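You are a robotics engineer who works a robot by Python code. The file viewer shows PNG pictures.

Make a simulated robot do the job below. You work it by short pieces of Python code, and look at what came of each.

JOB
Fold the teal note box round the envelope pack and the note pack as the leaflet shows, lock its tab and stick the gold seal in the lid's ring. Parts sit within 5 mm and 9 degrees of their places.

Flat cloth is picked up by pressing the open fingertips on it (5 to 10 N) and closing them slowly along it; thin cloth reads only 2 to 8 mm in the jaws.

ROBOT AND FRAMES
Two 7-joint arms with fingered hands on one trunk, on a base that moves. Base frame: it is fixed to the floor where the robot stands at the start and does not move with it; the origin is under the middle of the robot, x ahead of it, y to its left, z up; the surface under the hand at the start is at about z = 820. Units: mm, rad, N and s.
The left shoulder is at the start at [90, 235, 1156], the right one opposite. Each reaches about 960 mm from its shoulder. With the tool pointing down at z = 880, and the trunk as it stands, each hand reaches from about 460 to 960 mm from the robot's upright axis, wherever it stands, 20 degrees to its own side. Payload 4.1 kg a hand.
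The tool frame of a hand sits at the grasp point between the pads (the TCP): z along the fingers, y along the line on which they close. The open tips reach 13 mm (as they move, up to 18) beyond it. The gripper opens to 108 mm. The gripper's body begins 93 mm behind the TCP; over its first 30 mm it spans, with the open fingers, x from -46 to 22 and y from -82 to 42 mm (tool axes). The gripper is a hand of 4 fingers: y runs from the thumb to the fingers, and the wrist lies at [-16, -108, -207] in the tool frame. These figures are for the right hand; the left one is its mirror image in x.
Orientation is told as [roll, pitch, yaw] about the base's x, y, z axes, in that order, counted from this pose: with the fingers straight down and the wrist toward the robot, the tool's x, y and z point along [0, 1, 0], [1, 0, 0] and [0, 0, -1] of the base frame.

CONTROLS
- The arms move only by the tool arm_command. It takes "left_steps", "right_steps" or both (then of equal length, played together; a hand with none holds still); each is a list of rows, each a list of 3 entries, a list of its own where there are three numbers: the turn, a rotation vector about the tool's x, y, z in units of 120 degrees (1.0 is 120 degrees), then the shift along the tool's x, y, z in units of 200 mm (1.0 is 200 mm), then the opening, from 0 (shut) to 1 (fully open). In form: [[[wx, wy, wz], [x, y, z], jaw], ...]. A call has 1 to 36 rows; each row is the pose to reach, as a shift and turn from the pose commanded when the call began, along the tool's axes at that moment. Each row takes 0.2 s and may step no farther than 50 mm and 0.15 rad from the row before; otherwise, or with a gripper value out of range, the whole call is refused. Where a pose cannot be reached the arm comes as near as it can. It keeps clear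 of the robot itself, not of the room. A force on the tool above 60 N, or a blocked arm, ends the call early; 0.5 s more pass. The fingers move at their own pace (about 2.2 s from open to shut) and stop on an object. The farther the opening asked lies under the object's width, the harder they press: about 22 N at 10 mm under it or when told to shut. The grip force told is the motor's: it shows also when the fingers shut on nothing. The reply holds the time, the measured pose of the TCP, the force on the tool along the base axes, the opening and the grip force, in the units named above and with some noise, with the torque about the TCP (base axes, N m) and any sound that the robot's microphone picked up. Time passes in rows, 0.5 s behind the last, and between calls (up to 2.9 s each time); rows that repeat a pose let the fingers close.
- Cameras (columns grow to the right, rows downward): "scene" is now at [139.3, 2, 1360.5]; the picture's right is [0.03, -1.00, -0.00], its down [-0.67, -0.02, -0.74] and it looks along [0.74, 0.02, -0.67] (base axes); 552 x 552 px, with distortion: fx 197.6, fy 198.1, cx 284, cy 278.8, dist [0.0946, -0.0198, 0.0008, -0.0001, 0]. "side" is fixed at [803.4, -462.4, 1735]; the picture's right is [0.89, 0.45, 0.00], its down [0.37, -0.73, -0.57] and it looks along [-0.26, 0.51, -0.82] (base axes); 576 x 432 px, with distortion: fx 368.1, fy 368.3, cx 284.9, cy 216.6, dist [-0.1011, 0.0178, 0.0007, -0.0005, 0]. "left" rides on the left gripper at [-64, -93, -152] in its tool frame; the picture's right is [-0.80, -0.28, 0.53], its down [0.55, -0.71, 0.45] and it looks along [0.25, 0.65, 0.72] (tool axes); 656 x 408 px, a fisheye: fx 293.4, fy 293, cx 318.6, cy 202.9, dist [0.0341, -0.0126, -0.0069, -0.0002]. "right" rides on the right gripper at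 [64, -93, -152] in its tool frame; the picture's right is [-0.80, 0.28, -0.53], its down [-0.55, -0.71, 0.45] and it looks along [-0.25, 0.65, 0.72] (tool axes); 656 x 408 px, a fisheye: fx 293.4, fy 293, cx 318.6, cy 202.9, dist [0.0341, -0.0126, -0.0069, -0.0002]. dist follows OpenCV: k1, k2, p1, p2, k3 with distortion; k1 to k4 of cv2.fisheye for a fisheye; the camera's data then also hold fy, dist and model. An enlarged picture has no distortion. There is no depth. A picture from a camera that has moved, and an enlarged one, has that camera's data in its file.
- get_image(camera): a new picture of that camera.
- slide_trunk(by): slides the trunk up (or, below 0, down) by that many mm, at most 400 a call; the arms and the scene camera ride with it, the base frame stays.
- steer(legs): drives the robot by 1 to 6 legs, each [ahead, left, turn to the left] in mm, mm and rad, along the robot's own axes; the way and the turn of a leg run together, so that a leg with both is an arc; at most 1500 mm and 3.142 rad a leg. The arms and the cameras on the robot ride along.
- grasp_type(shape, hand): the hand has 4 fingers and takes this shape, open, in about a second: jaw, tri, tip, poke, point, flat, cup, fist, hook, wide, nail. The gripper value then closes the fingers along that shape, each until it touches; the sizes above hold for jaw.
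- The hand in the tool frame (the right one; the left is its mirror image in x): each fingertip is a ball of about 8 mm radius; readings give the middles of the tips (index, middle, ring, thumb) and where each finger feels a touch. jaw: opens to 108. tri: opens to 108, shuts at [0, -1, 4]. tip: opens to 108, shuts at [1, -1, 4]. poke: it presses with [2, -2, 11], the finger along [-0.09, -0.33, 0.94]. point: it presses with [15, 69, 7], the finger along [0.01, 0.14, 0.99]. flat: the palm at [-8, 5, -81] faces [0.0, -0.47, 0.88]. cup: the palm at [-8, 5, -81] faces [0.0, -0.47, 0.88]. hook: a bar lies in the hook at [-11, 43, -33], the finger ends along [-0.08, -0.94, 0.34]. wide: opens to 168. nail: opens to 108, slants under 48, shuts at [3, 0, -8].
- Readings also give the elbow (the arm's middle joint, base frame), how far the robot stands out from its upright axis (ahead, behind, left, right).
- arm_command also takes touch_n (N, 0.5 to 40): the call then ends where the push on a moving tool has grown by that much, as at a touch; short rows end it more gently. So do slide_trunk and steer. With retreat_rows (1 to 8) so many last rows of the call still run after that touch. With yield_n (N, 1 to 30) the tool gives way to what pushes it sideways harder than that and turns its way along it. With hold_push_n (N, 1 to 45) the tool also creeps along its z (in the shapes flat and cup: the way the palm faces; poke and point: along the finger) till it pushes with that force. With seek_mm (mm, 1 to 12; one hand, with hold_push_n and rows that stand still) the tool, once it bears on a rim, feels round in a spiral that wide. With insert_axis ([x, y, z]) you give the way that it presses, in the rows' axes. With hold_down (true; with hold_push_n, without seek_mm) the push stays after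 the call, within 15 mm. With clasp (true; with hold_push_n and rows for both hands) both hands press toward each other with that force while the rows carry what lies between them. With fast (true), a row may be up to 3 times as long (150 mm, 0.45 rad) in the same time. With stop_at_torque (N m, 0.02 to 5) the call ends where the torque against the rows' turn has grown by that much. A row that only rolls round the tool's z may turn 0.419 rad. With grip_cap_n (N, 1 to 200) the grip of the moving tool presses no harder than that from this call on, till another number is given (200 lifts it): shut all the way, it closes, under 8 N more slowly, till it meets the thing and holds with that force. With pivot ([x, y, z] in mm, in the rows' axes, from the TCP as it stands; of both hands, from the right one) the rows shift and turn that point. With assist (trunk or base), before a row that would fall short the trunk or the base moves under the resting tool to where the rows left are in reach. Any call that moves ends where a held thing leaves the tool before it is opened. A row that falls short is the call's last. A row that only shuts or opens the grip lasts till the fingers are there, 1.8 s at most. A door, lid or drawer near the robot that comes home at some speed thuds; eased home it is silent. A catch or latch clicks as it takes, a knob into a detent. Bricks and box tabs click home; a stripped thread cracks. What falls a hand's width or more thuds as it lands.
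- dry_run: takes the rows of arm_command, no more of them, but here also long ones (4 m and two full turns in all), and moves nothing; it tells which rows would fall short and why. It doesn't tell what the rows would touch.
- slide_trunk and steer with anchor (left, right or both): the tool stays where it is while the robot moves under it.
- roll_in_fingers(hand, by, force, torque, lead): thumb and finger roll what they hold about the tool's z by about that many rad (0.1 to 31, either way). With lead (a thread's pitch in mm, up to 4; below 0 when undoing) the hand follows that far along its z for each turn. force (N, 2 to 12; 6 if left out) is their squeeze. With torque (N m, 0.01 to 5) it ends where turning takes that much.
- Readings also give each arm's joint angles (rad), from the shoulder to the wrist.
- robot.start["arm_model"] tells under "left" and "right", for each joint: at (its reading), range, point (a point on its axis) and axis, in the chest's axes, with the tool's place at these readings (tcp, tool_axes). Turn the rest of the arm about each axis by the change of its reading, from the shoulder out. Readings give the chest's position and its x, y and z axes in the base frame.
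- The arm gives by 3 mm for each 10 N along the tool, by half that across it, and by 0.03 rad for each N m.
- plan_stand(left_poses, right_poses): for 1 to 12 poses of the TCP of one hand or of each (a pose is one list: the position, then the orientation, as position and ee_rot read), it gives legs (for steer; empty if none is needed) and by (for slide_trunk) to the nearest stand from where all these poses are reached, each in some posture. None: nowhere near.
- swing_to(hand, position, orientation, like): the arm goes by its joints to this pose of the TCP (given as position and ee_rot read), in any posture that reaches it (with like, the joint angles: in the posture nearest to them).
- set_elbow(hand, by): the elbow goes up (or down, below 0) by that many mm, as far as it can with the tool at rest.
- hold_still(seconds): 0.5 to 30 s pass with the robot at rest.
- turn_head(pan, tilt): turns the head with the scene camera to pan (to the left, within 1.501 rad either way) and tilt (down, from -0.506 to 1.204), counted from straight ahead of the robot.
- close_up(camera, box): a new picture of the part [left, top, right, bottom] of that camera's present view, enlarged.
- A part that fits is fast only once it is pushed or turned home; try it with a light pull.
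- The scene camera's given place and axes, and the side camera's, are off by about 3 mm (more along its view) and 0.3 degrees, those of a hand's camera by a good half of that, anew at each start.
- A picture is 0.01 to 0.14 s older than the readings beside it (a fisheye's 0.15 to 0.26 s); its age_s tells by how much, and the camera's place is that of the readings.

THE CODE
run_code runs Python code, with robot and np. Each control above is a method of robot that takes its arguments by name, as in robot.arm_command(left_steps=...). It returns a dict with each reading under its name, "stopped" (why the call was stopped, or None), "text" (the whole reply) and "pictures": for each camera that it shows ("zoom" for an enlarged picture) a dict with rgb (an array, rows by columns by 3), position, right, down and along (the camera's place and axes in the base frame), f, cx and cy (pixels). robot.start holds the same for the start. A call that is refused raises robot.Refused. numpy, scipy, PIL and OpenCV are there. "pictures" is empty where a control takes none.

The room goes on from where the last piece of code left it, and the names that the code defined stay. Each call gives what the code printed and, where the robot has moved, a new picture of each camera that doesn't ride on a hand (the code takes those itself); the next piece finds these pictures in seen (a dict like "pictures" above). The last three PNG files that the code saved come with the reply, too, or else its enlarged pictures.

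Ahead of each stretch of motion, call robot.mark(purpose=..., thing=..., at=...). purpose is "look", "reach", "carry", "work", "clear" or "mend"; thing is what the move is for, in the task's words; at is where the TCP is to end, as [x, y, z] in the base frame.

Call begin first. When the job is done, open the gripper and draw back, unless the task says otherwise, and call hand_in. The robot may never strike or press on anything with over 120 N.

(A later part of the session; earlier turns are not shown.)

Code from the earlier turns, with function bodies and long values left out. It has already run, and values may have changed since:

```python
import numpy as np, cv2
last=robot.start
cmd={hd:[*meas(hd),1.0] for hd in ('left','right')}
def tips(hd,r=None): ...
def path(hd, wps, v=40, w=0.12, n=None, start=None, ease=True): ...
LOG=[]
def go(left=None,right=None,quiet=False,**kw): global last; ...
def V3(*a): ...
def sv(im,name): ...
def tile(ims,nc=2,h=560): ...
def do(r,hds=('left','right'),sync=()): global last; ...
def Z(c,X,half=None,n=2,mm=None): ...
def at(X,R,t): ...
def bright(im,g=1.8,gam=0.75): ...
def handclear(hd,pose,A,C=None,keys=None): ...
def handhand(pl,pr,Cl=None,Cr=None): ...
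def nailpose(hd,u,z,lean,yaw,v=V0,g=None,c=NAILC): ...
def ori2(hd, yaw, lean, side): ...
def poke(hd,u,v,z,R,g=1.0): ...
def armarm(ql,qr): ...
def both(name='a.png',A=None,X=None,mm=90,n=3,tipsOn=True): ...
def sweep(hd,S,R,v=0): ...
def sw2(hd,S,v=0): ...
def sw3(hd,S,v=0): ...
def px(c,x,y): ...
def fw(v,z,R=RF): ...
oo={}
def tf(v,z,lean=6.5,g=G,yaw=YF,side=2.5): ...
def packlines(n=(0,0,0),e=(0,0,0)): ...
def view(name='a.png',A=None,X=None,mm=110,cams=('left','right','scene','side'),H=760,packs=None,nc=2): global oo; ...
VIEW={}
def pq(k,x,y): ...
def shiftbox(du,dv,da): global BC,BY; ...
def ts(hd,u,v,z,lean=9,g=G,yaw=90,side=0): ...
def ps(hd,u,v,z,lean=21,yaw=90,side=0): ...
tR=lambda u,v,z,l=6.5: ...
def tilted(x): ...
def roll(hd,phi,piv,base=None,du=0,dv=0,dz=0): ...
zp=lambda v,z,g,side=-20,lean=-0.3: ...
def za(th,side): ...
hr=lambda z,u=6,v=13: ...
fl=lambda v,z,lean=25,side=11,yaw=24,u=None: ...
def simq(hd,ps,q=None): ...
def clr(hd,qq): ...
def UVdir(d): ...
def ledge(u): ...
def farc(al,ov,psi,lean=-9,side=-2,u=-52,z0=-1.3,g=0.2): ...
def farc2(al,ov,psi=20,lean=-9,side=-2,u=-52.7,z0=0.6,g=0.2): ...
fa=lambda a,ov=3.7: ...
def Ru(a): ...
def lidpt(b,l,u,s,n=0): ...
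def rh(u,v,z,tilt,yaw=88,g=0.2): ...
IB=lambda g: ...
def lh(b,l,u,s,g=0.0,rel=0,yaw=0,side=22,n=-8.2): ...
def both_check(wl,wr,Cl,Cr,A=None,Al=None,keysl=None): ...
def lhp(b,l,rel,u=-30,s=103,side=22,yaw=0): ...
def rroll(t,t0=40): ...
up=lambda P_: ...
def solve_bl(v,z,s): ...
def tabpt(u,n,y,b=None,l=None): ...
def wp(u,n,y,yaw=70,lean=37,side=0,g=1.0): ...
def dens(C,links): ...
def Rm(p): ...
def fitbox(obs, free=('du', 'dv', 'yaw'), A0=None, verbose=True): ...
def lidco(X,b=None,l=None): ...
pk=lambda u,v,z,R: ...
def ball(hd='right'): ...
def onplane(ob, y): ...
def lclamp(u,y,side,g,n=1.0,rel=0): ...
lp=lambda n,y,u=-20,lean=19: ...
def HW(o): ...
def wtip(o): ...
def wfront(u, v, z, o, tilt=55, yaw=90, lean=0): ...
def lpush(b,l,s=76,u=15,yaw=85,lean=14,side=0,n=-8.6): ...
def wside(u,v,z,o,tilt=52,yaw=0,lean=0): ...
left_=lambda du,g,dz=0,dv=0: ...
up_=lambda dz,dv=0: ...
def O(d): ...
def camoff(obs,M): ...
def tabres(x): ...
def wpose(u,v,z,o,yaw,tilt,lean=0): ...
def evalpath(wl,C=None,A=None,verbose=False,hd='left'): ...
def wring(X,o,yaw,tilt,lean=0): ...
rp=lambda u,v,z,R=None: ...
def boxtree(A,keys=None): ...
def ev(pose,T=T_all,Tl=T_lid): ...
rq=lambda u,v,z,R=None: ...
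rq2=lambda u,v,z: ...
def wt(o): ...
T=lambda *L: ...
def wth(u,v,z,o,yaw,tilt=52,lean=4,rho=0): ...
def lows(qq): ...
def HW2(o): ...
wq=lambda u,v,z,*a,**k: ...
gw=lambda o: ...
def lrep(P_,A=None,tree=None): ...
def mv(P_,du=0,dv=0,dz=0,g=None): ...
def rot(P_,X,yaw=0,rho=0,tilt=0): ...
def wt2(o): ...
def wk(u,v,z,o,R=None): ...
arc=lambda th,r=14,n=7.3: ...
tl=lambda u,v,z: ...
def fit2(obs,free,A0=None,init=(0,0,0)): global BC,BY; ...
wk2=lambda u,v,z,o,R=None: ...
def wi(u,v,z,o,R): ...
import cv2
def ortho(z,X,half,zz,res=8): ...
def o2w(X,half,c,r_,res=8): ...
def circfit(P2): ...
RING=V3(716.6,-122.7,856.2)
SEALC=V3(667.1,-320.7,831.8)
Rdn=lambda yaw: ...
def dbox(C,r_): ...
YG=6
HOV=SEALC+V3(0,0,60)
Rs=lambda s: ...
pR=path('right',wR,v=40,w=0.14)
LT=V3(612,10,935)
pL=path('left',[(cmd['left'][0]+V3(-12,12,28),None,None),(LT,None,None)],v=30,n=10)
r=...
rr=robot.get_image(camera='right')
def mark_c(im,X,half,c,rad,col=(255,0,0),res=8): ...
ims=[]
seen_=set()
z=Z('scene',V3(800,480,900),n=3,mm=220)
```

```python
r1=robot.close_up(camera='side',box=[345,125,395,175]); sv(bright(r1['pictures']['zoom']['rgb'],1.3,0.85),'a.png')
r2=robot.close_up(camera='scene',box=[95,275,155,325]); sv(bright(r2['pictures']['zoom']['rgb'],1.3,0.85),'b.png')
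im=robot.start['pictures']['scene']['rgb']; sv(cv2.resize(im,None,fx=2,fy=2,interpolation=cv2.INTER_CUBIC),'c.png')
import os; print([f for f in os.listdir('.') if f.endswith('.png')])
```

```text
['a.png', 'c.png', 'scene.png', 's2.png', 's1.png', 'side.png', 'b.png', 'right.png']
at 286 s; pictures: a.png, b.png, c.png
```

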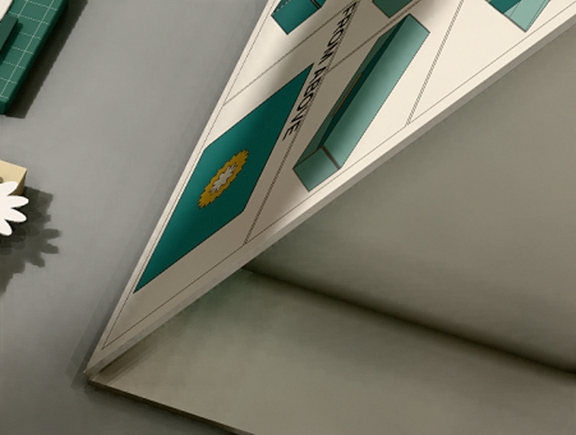

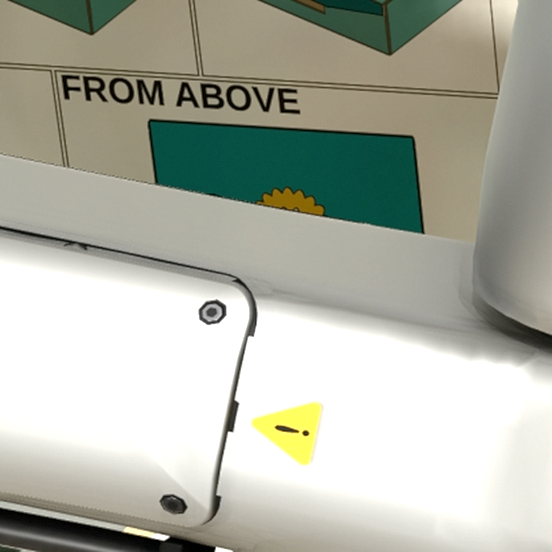

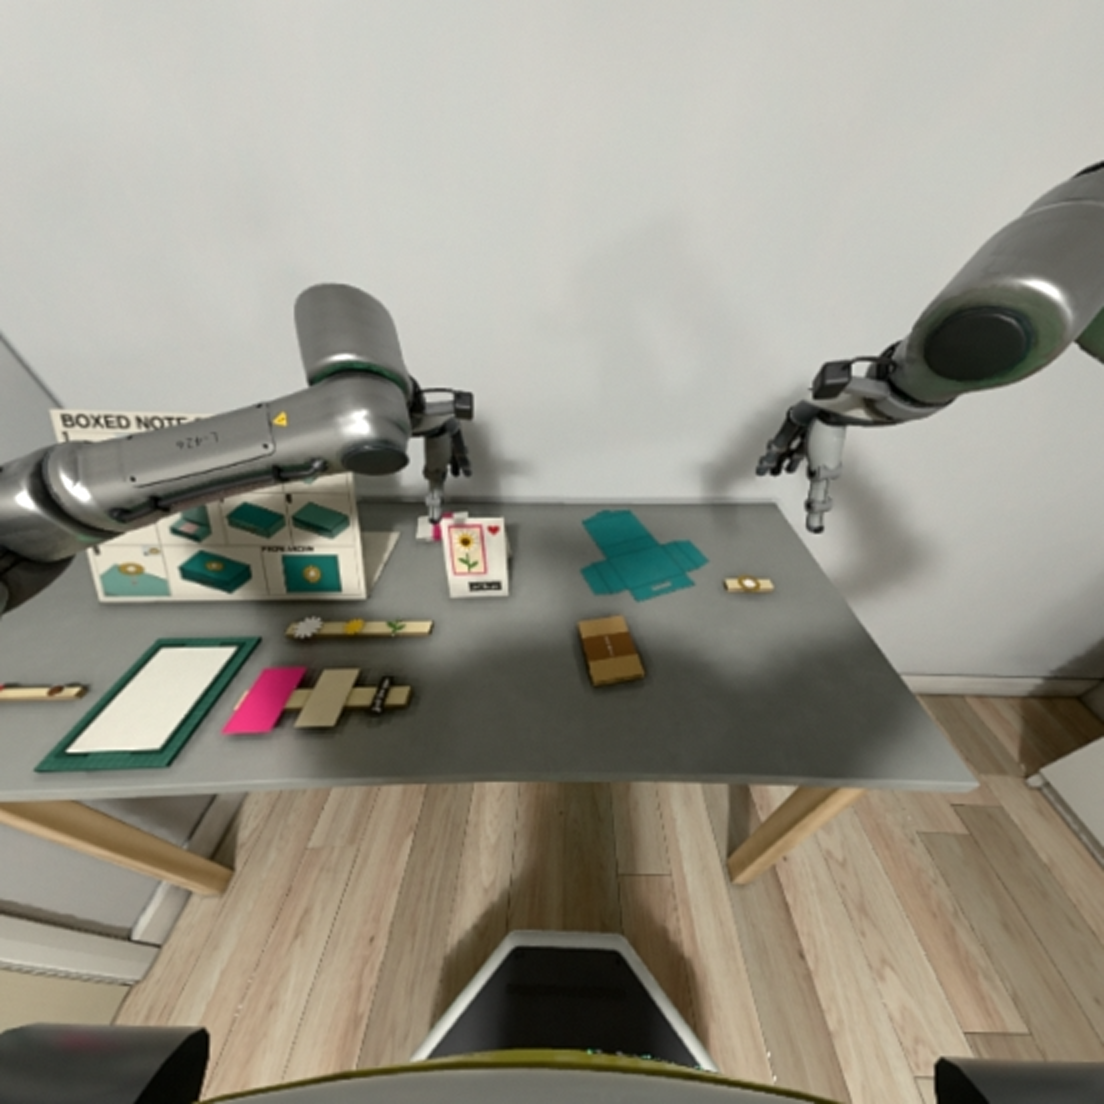

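```python
acc=np.mean([robot.close_up(camera='side',box=[345,125,395,175])['pictures']['zoom']['rgb'].astype('f4') for _ in range(3)],0).astype('u1')
Hh=cv2.getPerspectiveTransform(np.float32([(312,63),(246,205),(135,292),(203,152)]),np.float32([(0,0),(1160,0),(1160,900),(0,900)]))
sv(bright(cv2.warpPerspective(acc,Hh,(1160,900),flags=cv2.INTER_CUBIC),1.8,0.85),'a.png')
```

```text
at 286 s; pictures: a.png
```

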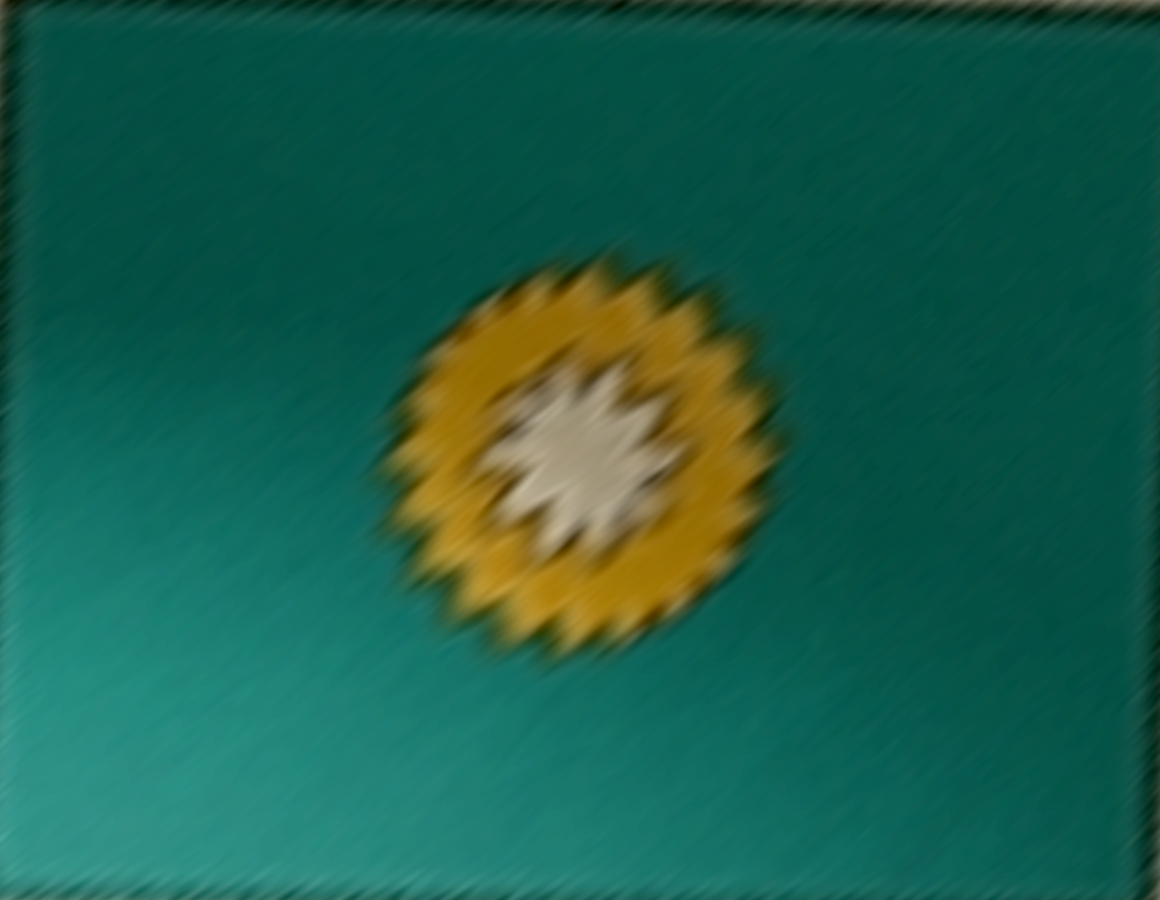

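```python
SEALC=V3(667.3,-321.4,831.6)
PK=at(SEALC,Rdn(YG),V3(-0.8,0,4.2))
robot.mark(purpose='reach',thing='gold seal',at=PK.round(1).tolist())
r=go(right=path('right',[(PK+V3(0,0,14),None,0.54),(PK,None,0.51)],v=14)+[(PK,Rdn(YG),0.51)],grip_cap_n=4)
print(tips('right').round(1))
def tipview(X,name='a.png',mm=60,cams=('right','left','scene','side'),rad=20,H=760):
    global oo
    oo={}; ims=[]
    for i,c in enumerate(cams):
        z=Z(c,X,n=3,mm=mm*(1.32 if c=='side' else 1)); z['rgb']=bright(z['rgb'],1.3,0.85); oo['abcdefgh'[i]]=z
        im=np.ascontiguousarray(z['rgb'].copy())
        def pj(Pw):
            d=Pw-np.array(z['position']); a=d@np.array(z['along']); return np.stack([z['cx']+z['f']*(d@np.array(z['right']))/a,z['cy']+z['f']*(d@np.array(z['down']))/a],-1),a
        for t in tips('right')[[0,1,3]]:
            uv,a=pj(t); cv2.circle(im,tuple(int(round(x*4)) for x in uv),int(4*z['f']*8/a),(255,0,0),1,cv2.LINE_AA,2)
        th=np.linspace(0,2*np.pi,60); uv,_=pj(X+np.stack([rad*np.cos(th),rad*np.sin(th),0*th],1))
        cv2.polylines(im,[np.round(uv*4).astype('i4')],True,(0,0,255),1,cv2.LINE_AA,2)
        h_,w_=im.shape[:2]
        im=im[:,(w_-h_)//2:][:,:h_] if w_>=h_ else np.pad(im,((0,0),((h_-w_)//2,h_-w_-(h_-w_)//2),(0,0)))
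        ims.append(im)
    sv(tile(ims,2,H),name); VIEW.update(H=H,nc=2)
tipview(SEALC)
```

```text
t 288.1 stopped: None
right p [668.2, -319.5, 837.4] rpy [-0.2  0.3  6.2] F [0.7, -0.2, -0.8] open 55.1 grip 0.0 elb [436.6, -641.6, 1163.5]
   tips [[8.5, 35.2, 5.4], [-10.1, 35.2, 4.2], [-26.9, -8.2, -60.0], [-3.2, -35.9, 2.7]] err [1.  1.1 1.6] 0.38 q [1.223, 1.342, -1.702, 2.349, 0.475, -1.054, 1.67]
  > right joints allow a turn about the tool's z of: [1.571, -0.873]
[[ 702.3 -307.3  831.8]
 [ 704.3 -325.8  833.1]
 [ 663.2 -346.9  897.5]
 [ 632.8 -326.6  834.9]]
at 288 s; pictures: scene, side, a.png
```

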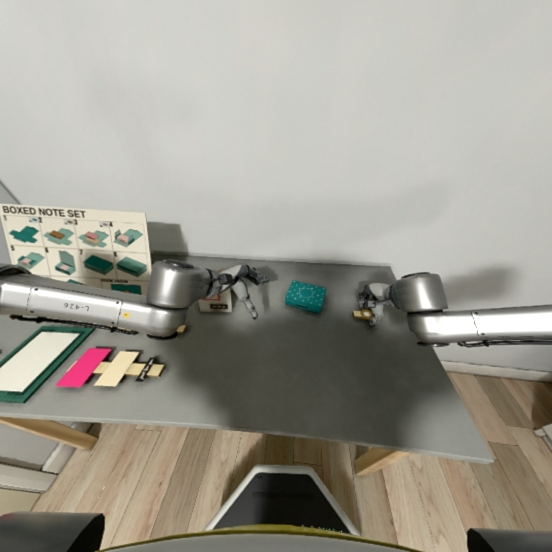

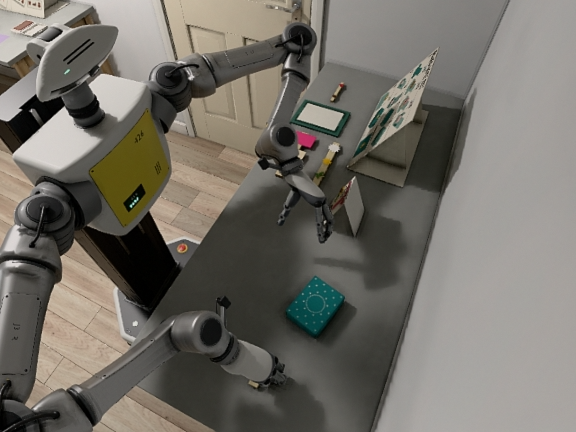

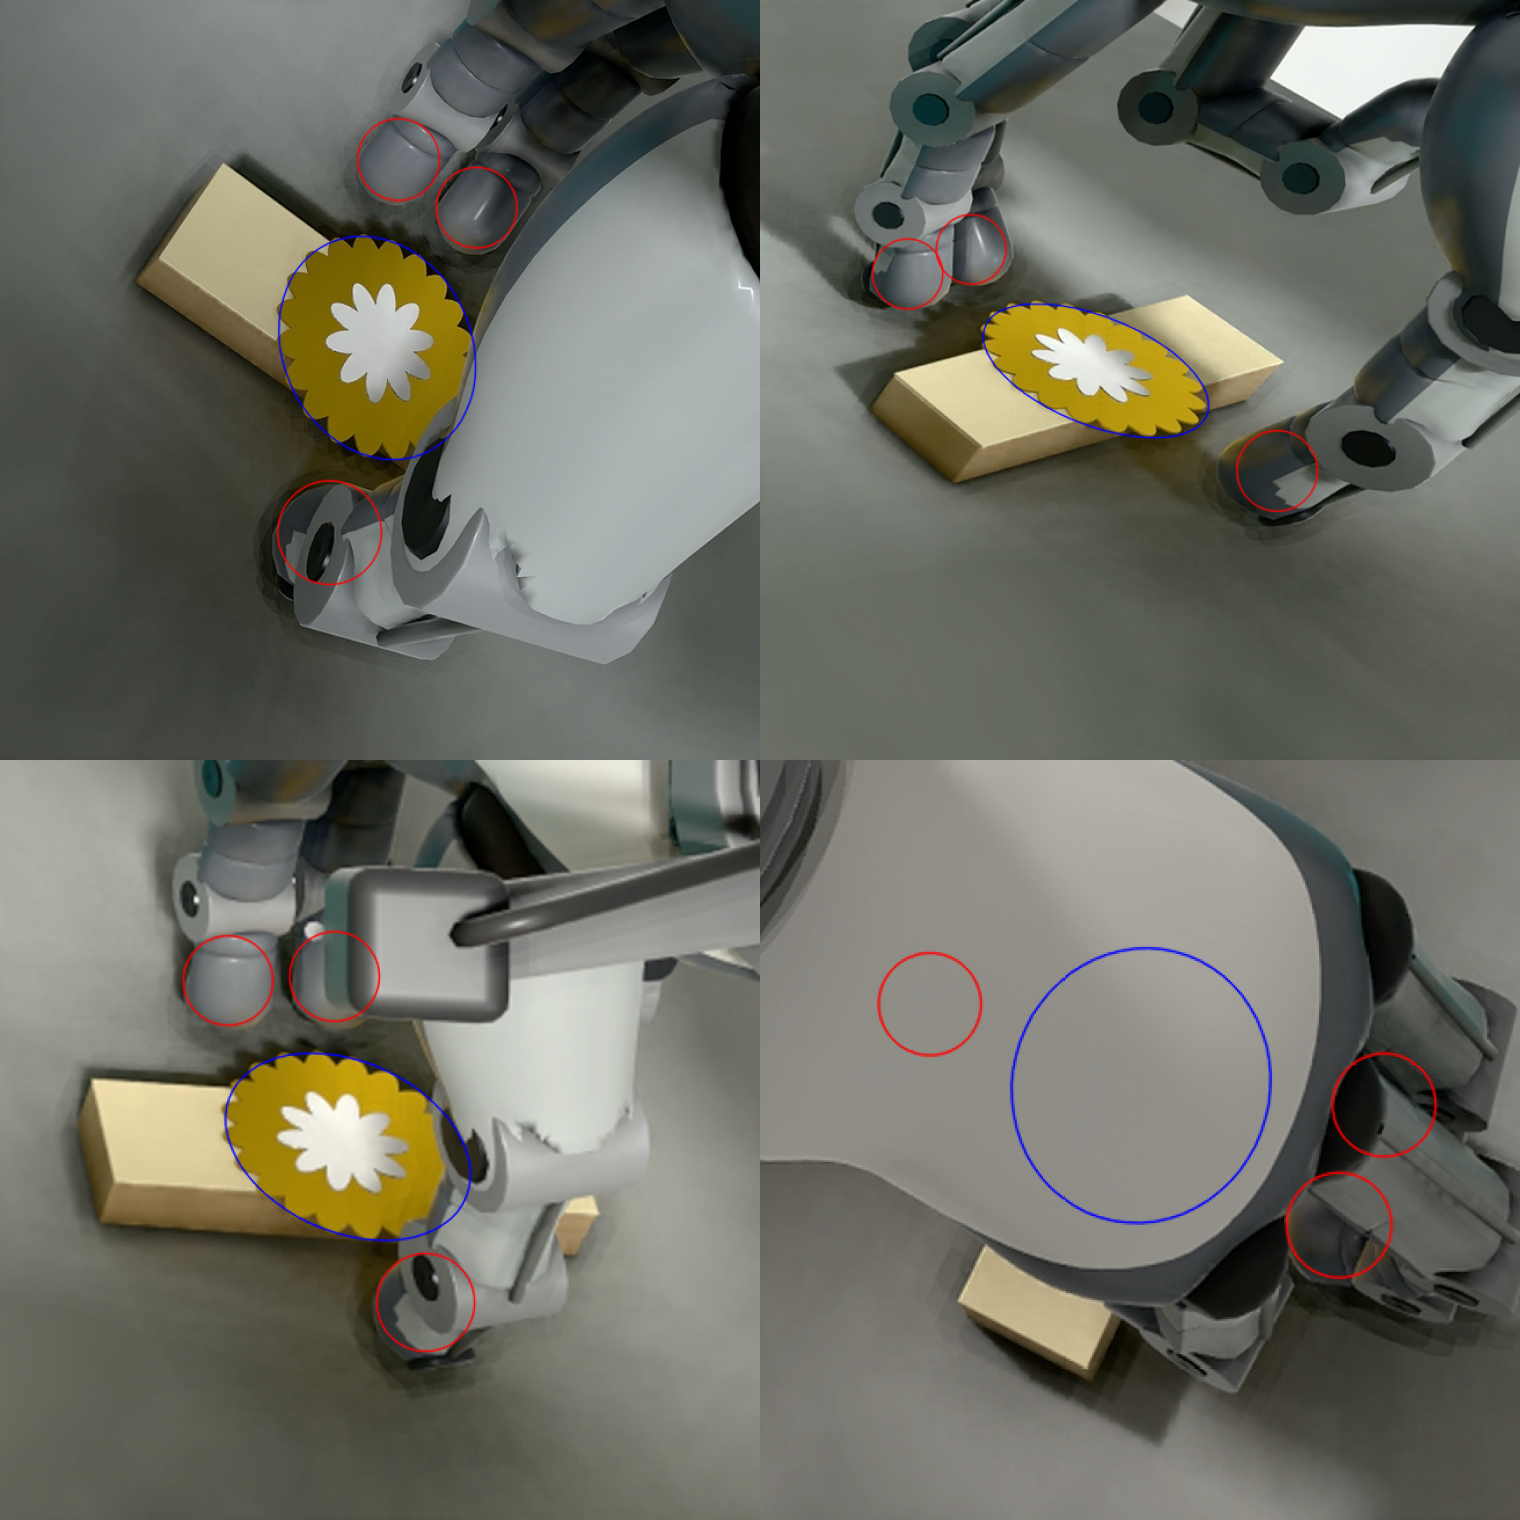

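```python
P2=PK+V3(-0.6,-0.8,-0.8)
robot.mark(purpose='reach',thing='gold seal',at=P2.round(1).tolist())
r=go(right=[(P2,Rdn(YG),0.42),(P2,Rdn(YG),0.0)],grip_cap_n=4)
print(tips('right').round(1))
tipview(SEALC,cams=('right','left','scene'))
```

```text
t 290.2 stopped: None
right p [666.2, -322.9, 836.1] rpy [-0.3  0.3  6.1] F [-2.4, -0.8, -0.2] open 29.8 grip 3.9 elb [435.2, -641.4, 1163.7]
   tips [[10.2, 17.8, 3.9], [-9.0, 18.6, 2.8], [-27.0, -5.7, -67.4], [-2.0, -26.1, 2.1]] err [-0.4 -1.5  1.1] 0.45 q [1.222, 1.344, -1.702, 2.351, 0.475, -1.054, 1.67]
  > right_touch: [[10.0, 12.6, 4.4], -, -, [-0.6, -19.3, 3.3]]
  > right joints allow a turn about the tool's z of: [1.571, -0.873]
[[ 682.8 -310.9  832. ]
 [ 685.6 -329.9  833.3]
 [ 663.7 -349.9  903.7]
 [ 640.4 -327.7  834.1]]
at 290 s; pictures: scene, side, a.png
```

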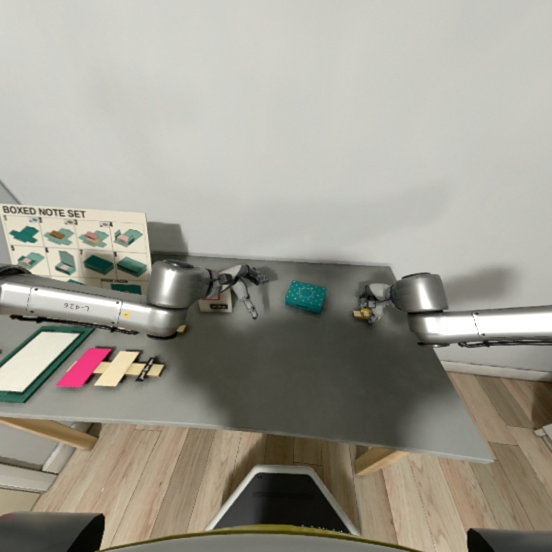

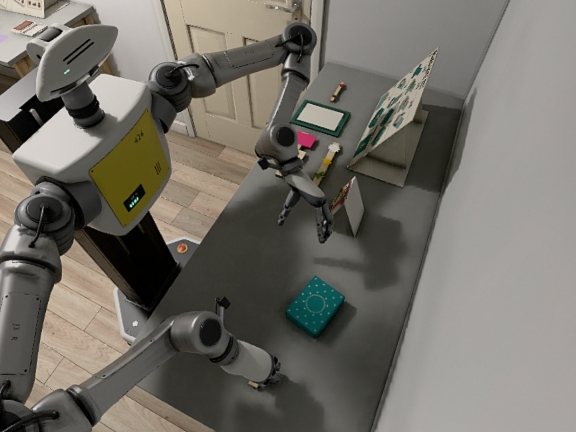

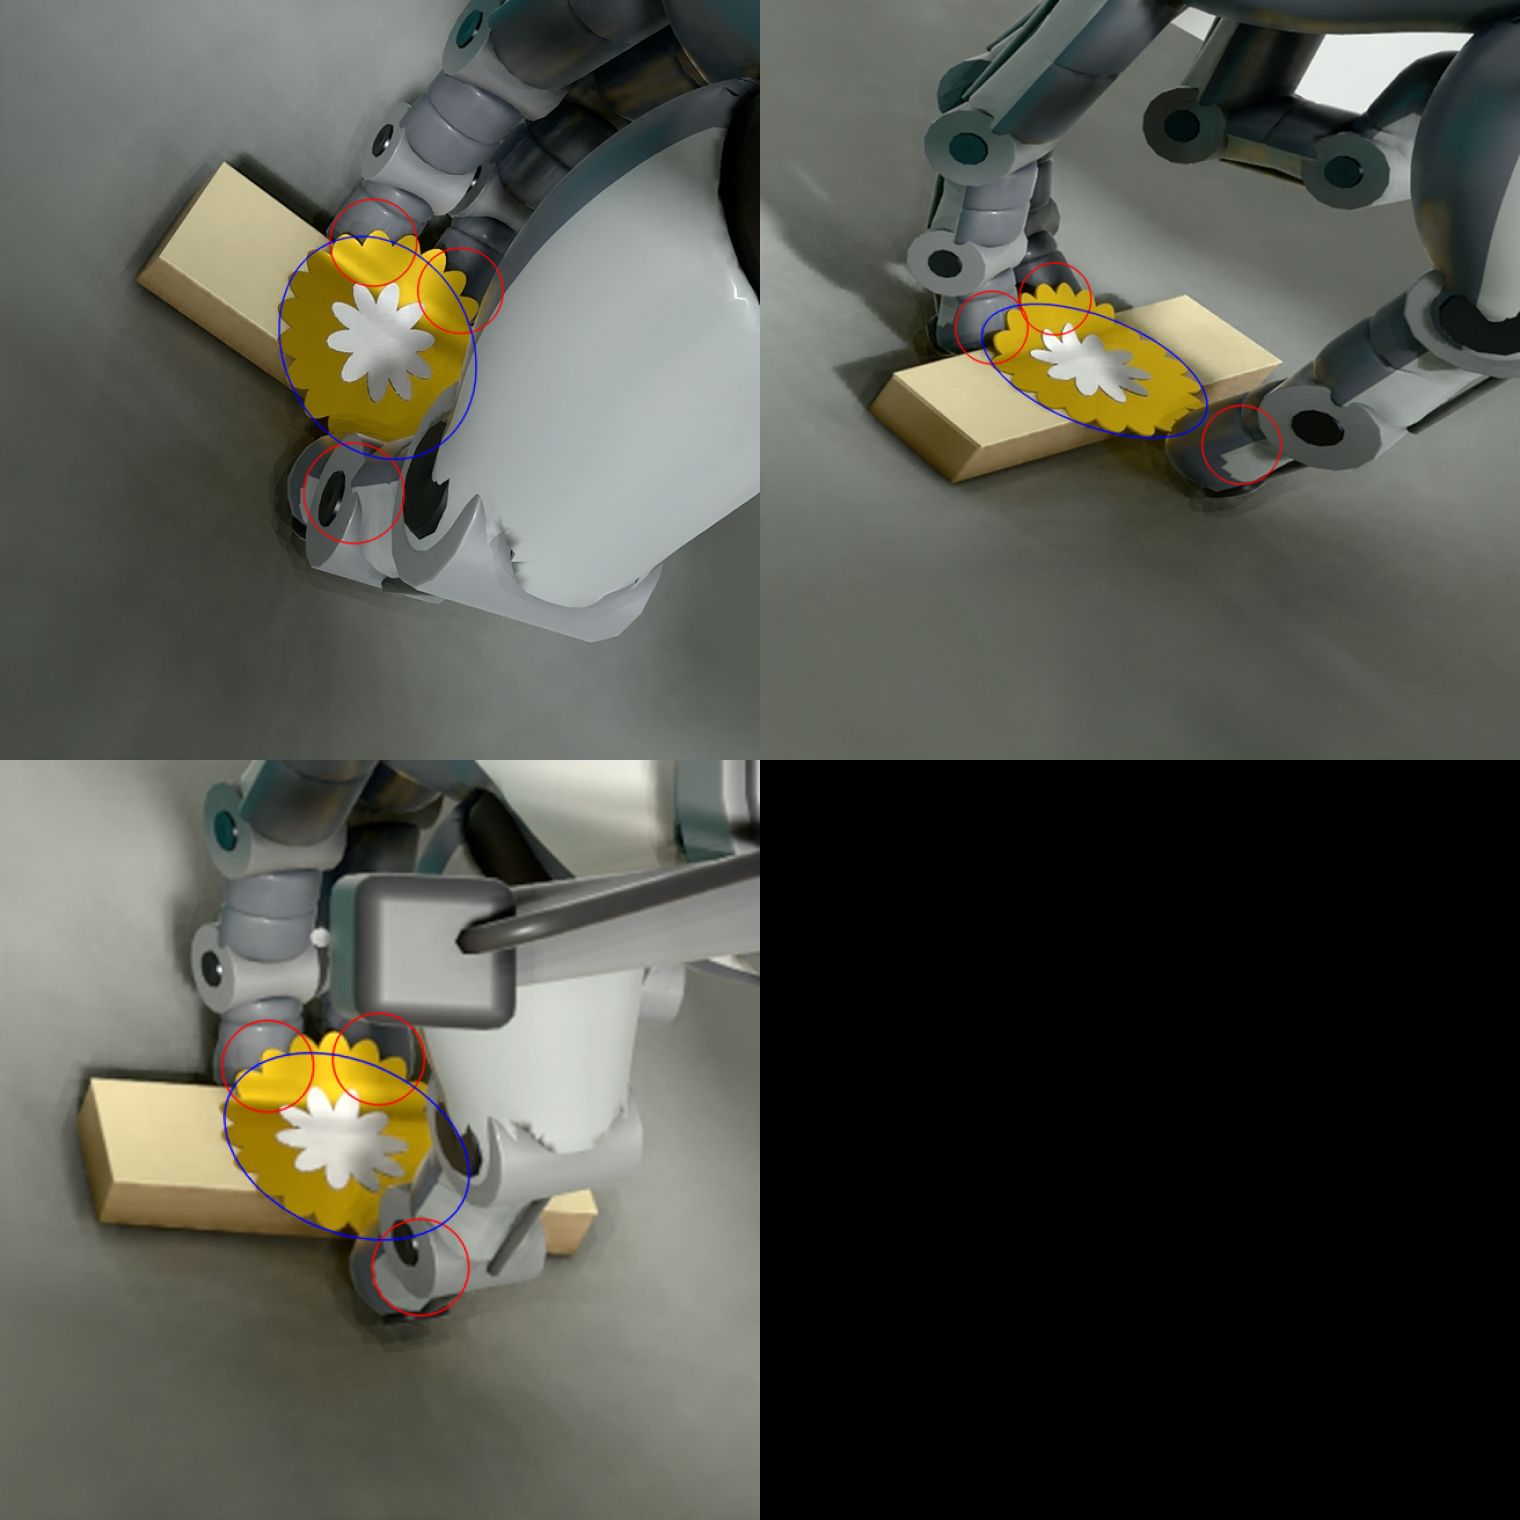

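```python
ims=[]
for c,mm in (('right',32),('left',34),('scene',34)):
    z=Z(c,SEALC,n=4,mm=mm); ims.append(bright(z['rgb'],1.3,0.85)); oo[c]=z
    sv(cv2.resize(ims[-1],None,fx=2,fy=2,interpolation=cv2.INTER_CUBIC),c+'.png')
print(last['text'])
```

```text
time_s: 290.2
left_position: [610.8, 10.0, 935.0]
left_ee_rot: [-0.589, -0.074, 0.03]
left_ft_force: [0.1, 0.1, 0.2]
left_torque: [-0.03, -0.01, 0.03]
left_opening: 108.5
left_grip_force: 0.1
left_shape: wide
left_fingertips: [[-9.8, 60.1, 3.8], [10.1, 62.0, 3.7], [28.4, 62.5, 1.0], [8.0, -61.1, 1.1]]
left_joint angles: [1.25, 1.232, -1.597, 2.463, 0.274, -0.834, 2.192]
left_elbow: [381.0, 450.8, 1157.3]
right_position: [666.2, -322.9, 836.1]
right_ee_rot: [-0.006, 0.005, 0.106]
right_ft_force: [-2.4, -0.8, -0.2]
right_torque: [-0.01, 0.02, -0.02]
right_opening: 29.8
right_grip_force: 3.9
right_shape: tri
right_fingertips: [[10.2, 17.8, 3.9], [-9.0, 18.6, 2.8], [-27.0, -5.7, -67.4], [-2.0, -26.1, 2.1]]
right_touch: [[10.0, 12.6, 4.4], -, -, [-0.6, -19.3, 3.3]]
right_joint angles: [1.222, 1.344, -1.702, 2.351, 0.475, -1.054, 1.67]
right_elbow: [435.2, -641.4, 1163.7]
right joints allow a turn about the tool's z of: [1.571, -0.873]
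trunk travel left (down, up): [-643.0, 297.0]
robot x, y, heading: [90.9, -114.4, 0.082]
stands out: [616.0, 289.0, 611.0, 638.0]
chest position: [97.1, -109.0, 1133.8]
chest axes: [[0.9964, 0.0853, -0.0033], [-0.0853, 0.9964, 0.0003], [0.0034, 0.0, 1.0]]
head pan, tilt: [0.031, 0.73]
at 290 s; pictures: right.png, left.png, scene.png
```

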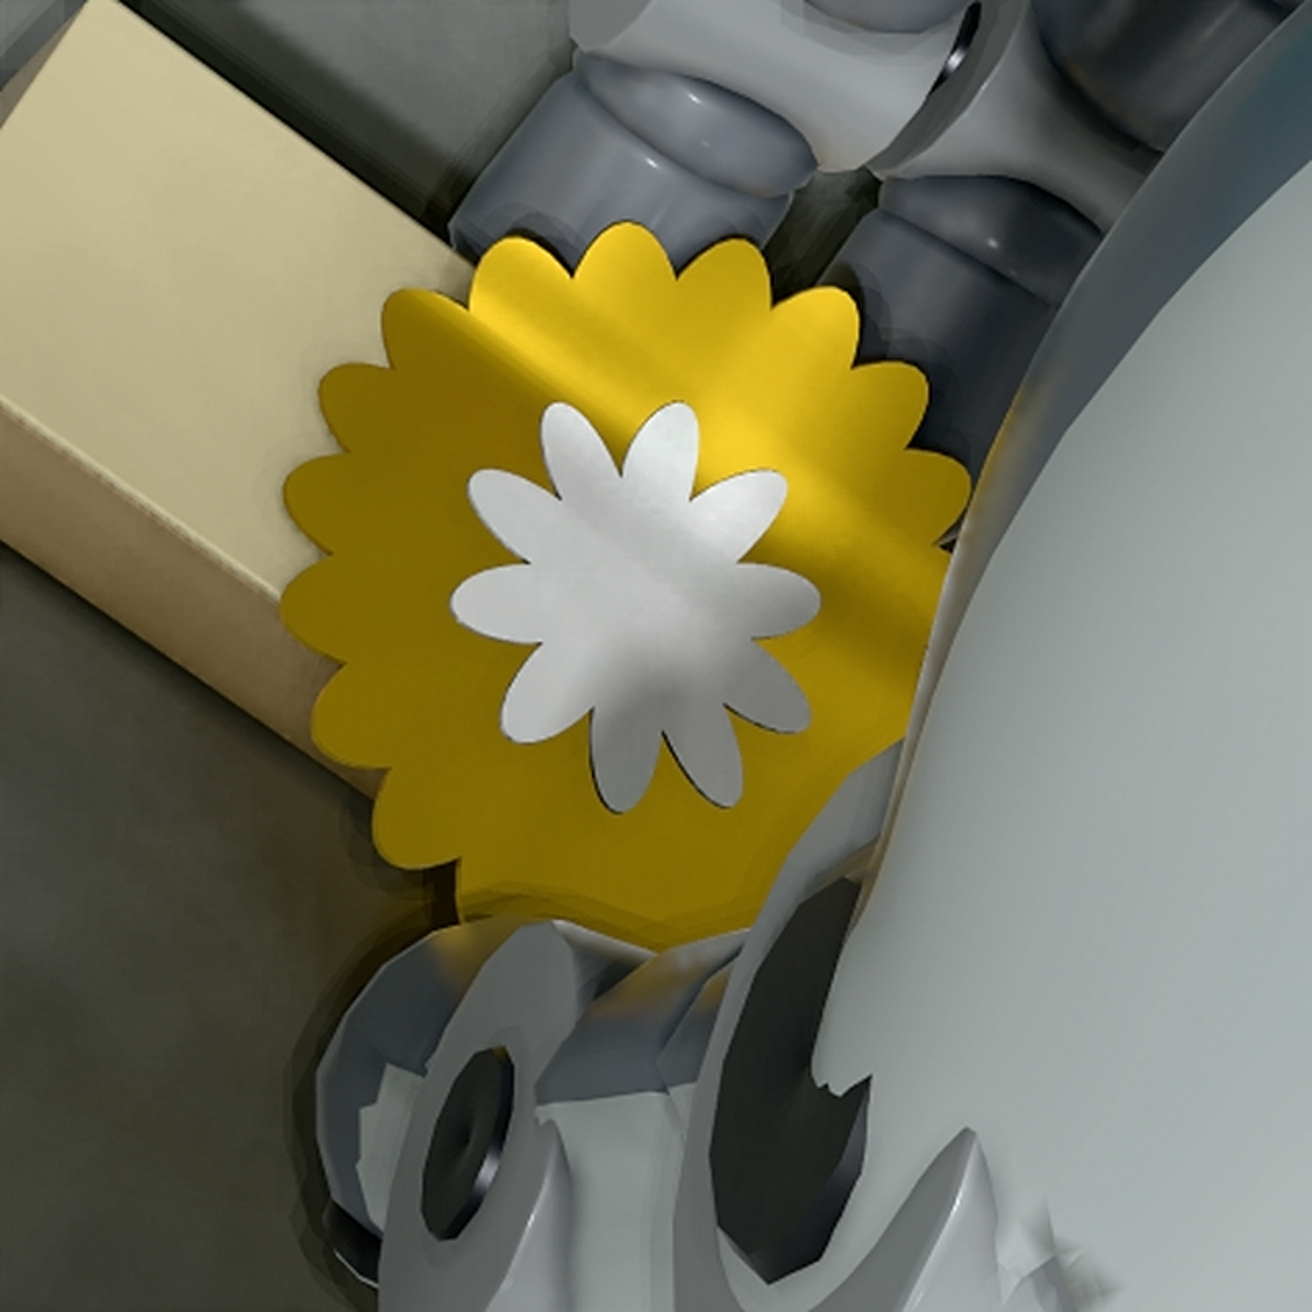

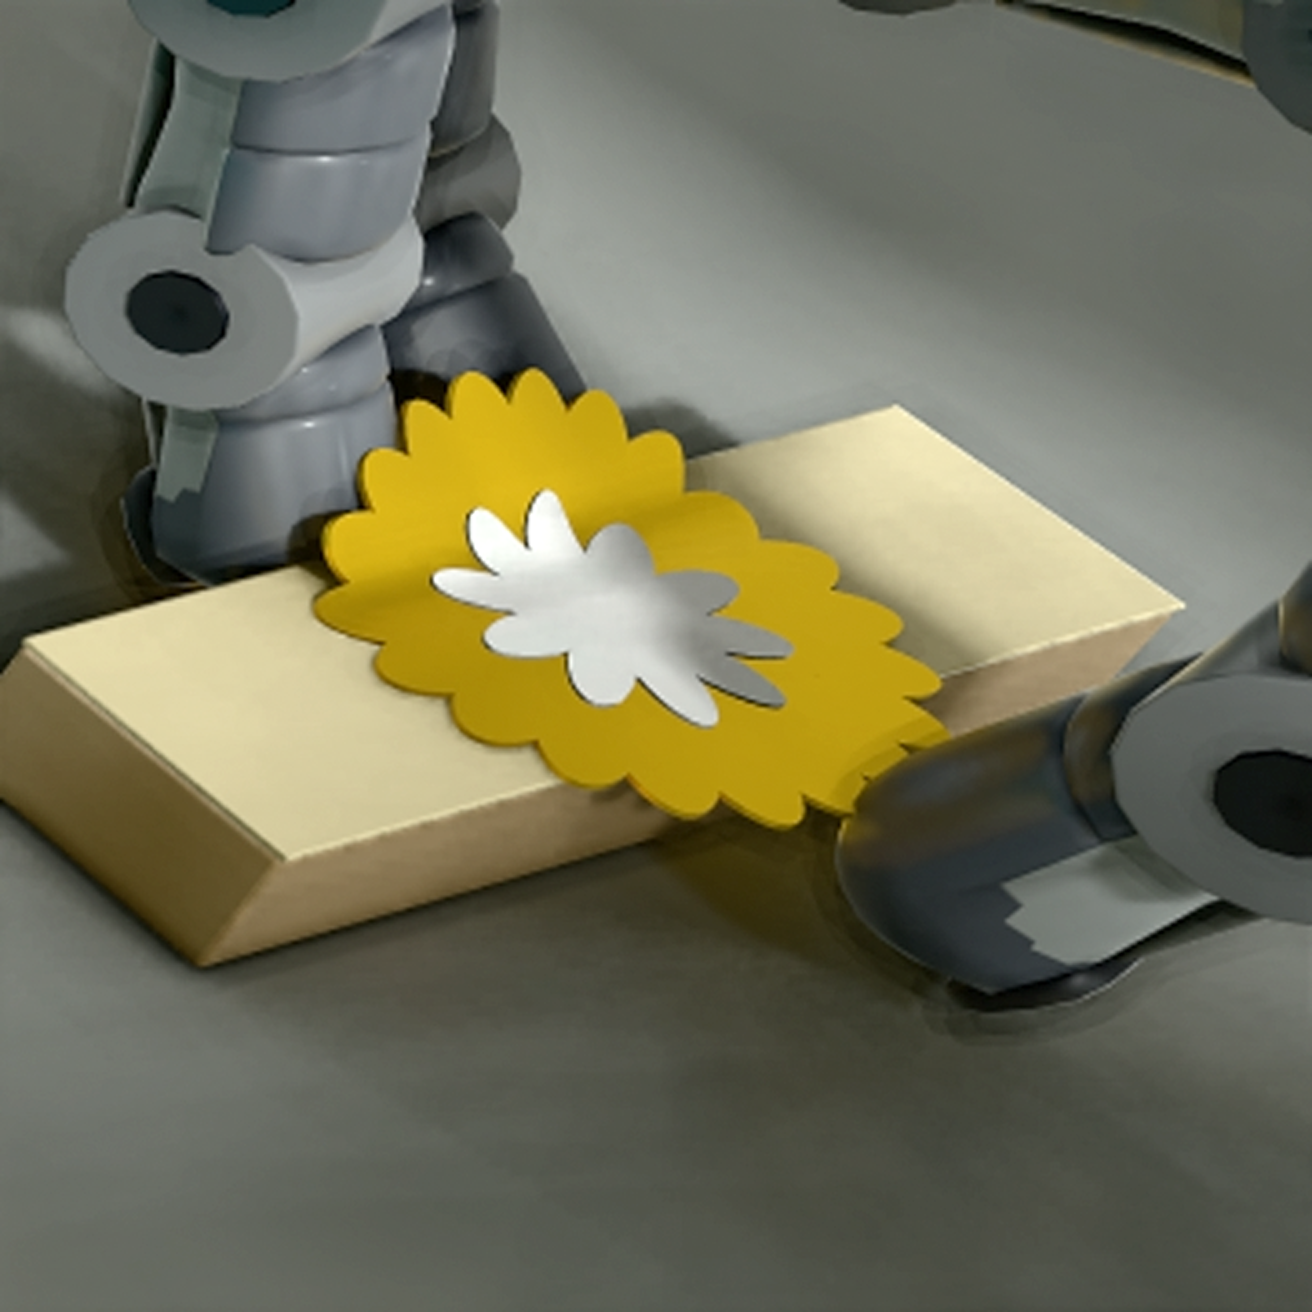

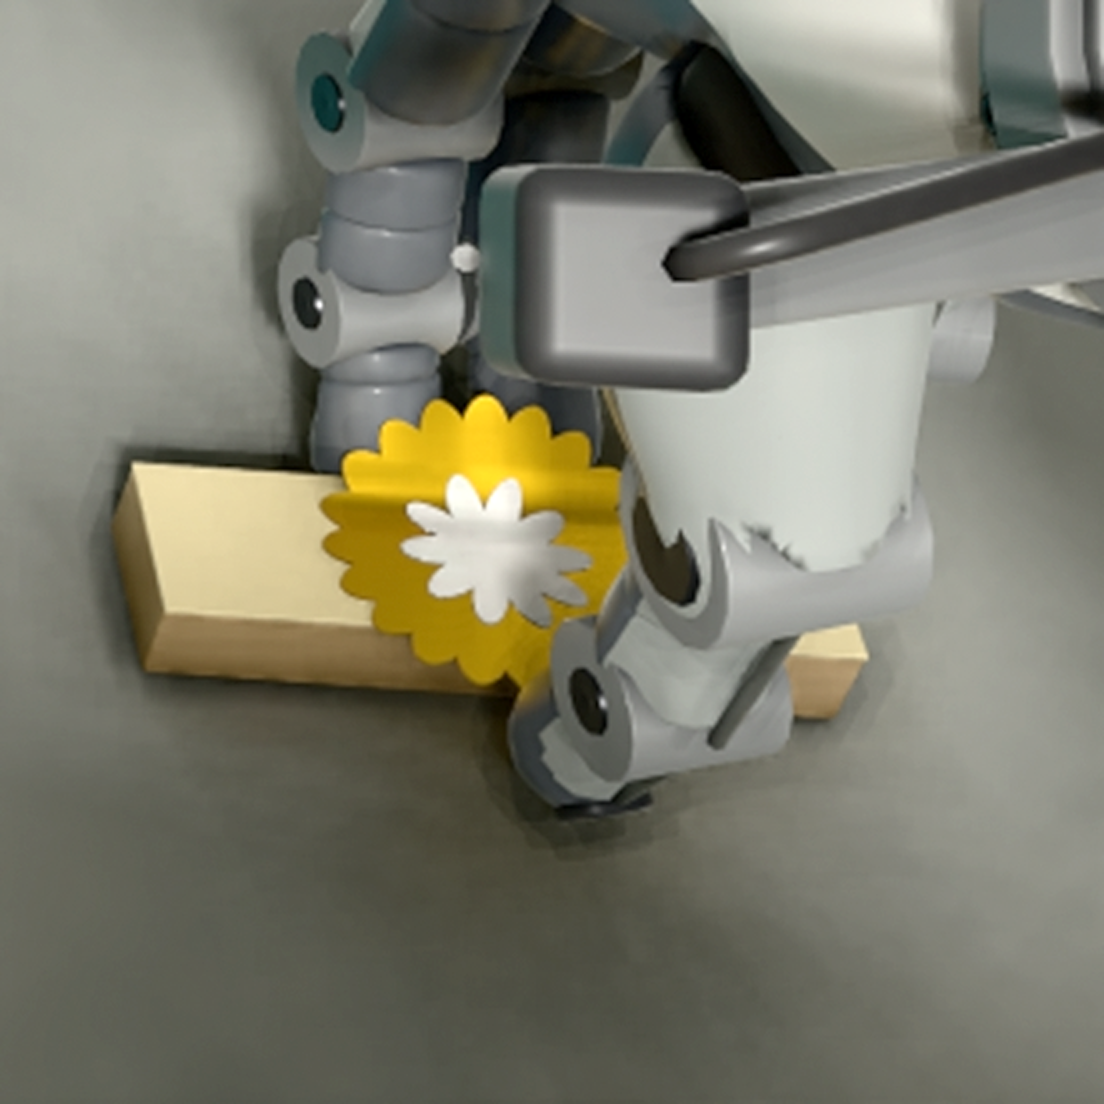

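```python
gS=26/108
robot.mark(purpose='carry',thing='gold seal',at=(P2+V3(0.6,0.4,4)).round(1).tolist())
r=go(right=[(P2+V3(0.6,0.4,dz),Rdn(YG),gS) for dz in (0.8,1.8,2.9,4.0)],grip_cap_n=4)
print(tips('right').round(1))
def close3(X,name='a.png',mm=(32,34,34),cams=('right','left','scene'),H=650):
    global oo
    ims=[]; oo={}
    for i,(c,m) in enumerate(zip(cams,mm)):
        z=Z(c,X,n=3,mm=m); z['rgb']=bright(z['rgb'],1.3,0.85); oo['abcd'[i]]=z; im=z['rgb']; h_,w_=im.shape[:2]
        im=im[:,(w_-h_)//2:][:,:h_] if w_>=h_ else np.pad(im,((0,0),((h_-w_)//2,h_-w_-(h_-w_)//2),(0,0)))
        ims.append(im)
    nc=3 if len(cams)==3 else 2
    sv(tile(ims,nc,H),name); VIEW.update(H=H,nc=nc)
close3(SEALC+V3(0,0,2))
```

```text
t 291.5 stopped: None
right p [668.1, -321.4, 841.6] rpy [-0.3  0.3  6.1] F [-0.6, -0.1, 2.1] open 26.1 grip 3.3 elb [437.3, -645.2, 1166.9]
   tips [[8.6, 15.7, 4.1], [-8.7, 18.3, 2.9], [-27.0, -5.7, -67.4], [-1.3, -21.8, 1.6]] err [ 0.9 -0.4  2.6] 0.45 q [1.23, 1.349, -1.698, 2.356, 0.487, -1.056, 1.665]
  > right_touch: [[8.7, 10.9, 7.3], -, -, [-5.0, -19.1, 7.9]]
  > right joints allow a turn about the tool's z of: [1.571, -0.873]
[[ 682.8 -311.2  837.4]
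 [ 687.2 -328.1  838.7]
 [ 665.6 -348.4  909.2]
 [ 646.6 -325.   840.1]]
at 291 s; pictures: scene, side, a.png
```

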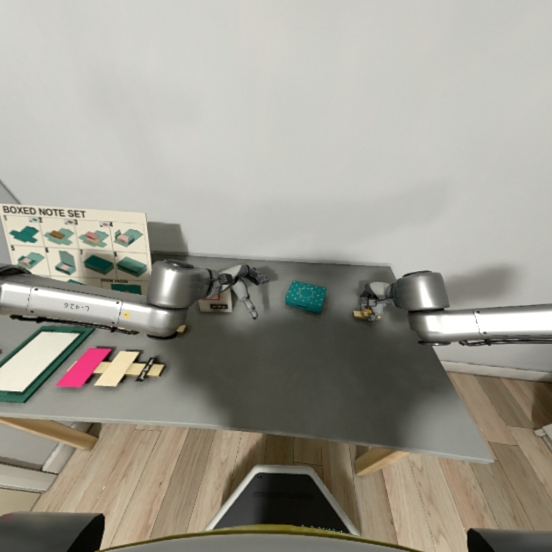

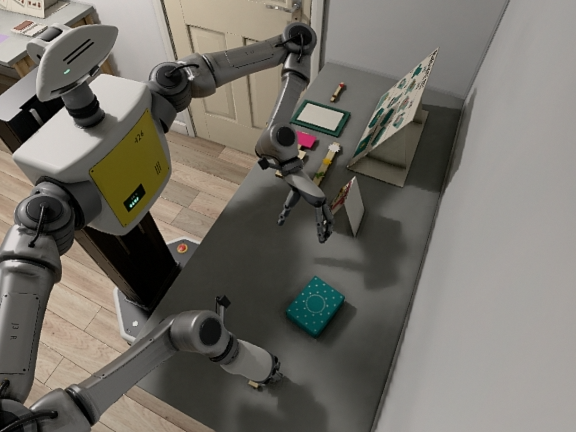

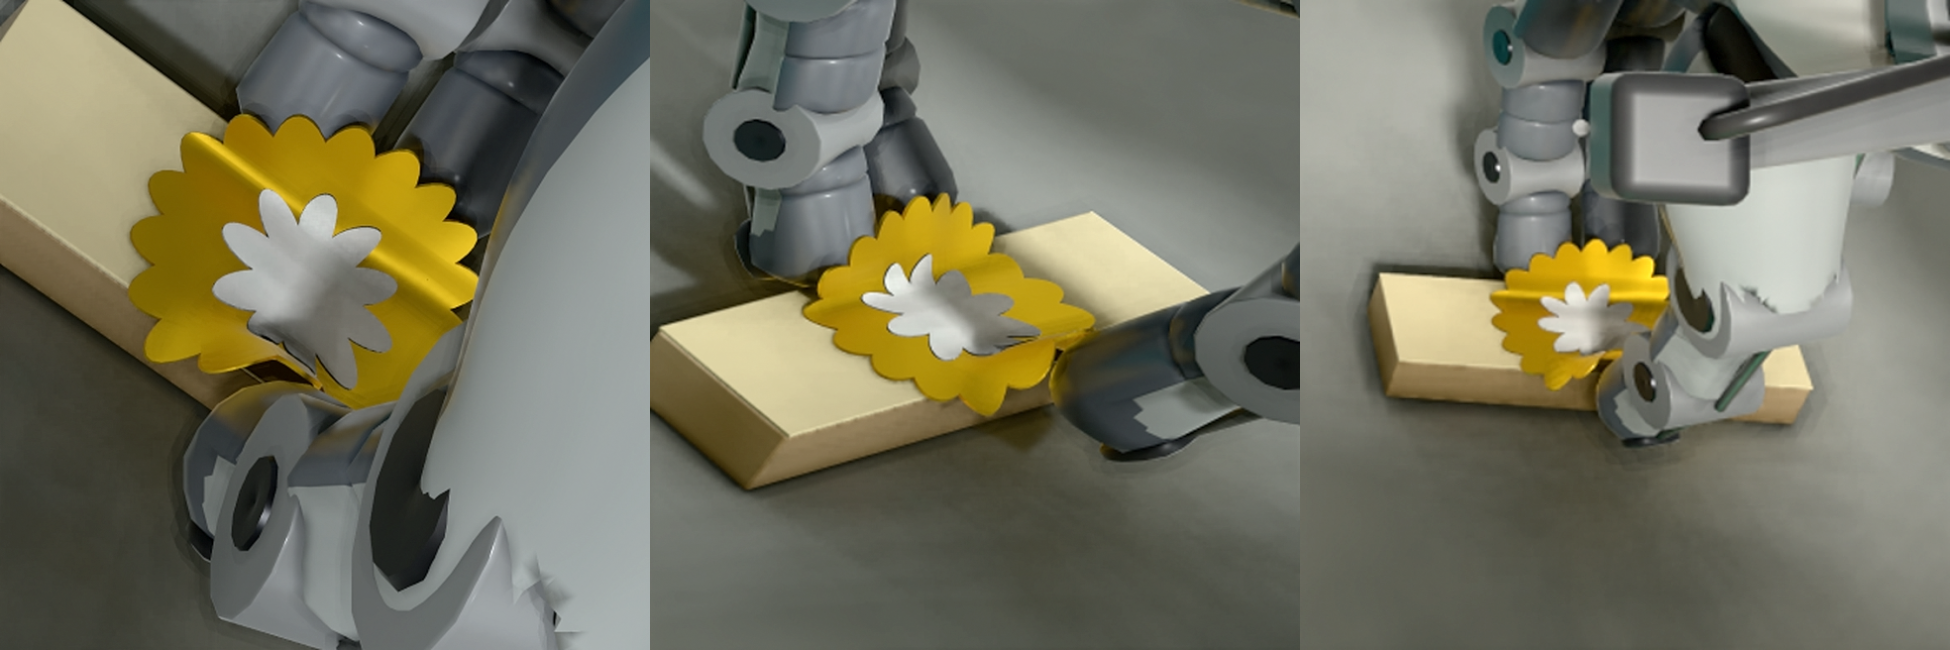

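```python
for c,mm in (('right',28),('left',30),('scene',30)):
    z=Z(c,SEALC+V3(0,0,2),n=4,mm=mm); oo[c]=z
    sv(cv2.resize(bright(z['rgb'],1.3,0.85),None,fx=2,fy=2,interpolation=cv2.INTER_CUBIC),c+'.png')
```

```text
at 291 s; pictures: right.png, left.png, scene.png
```

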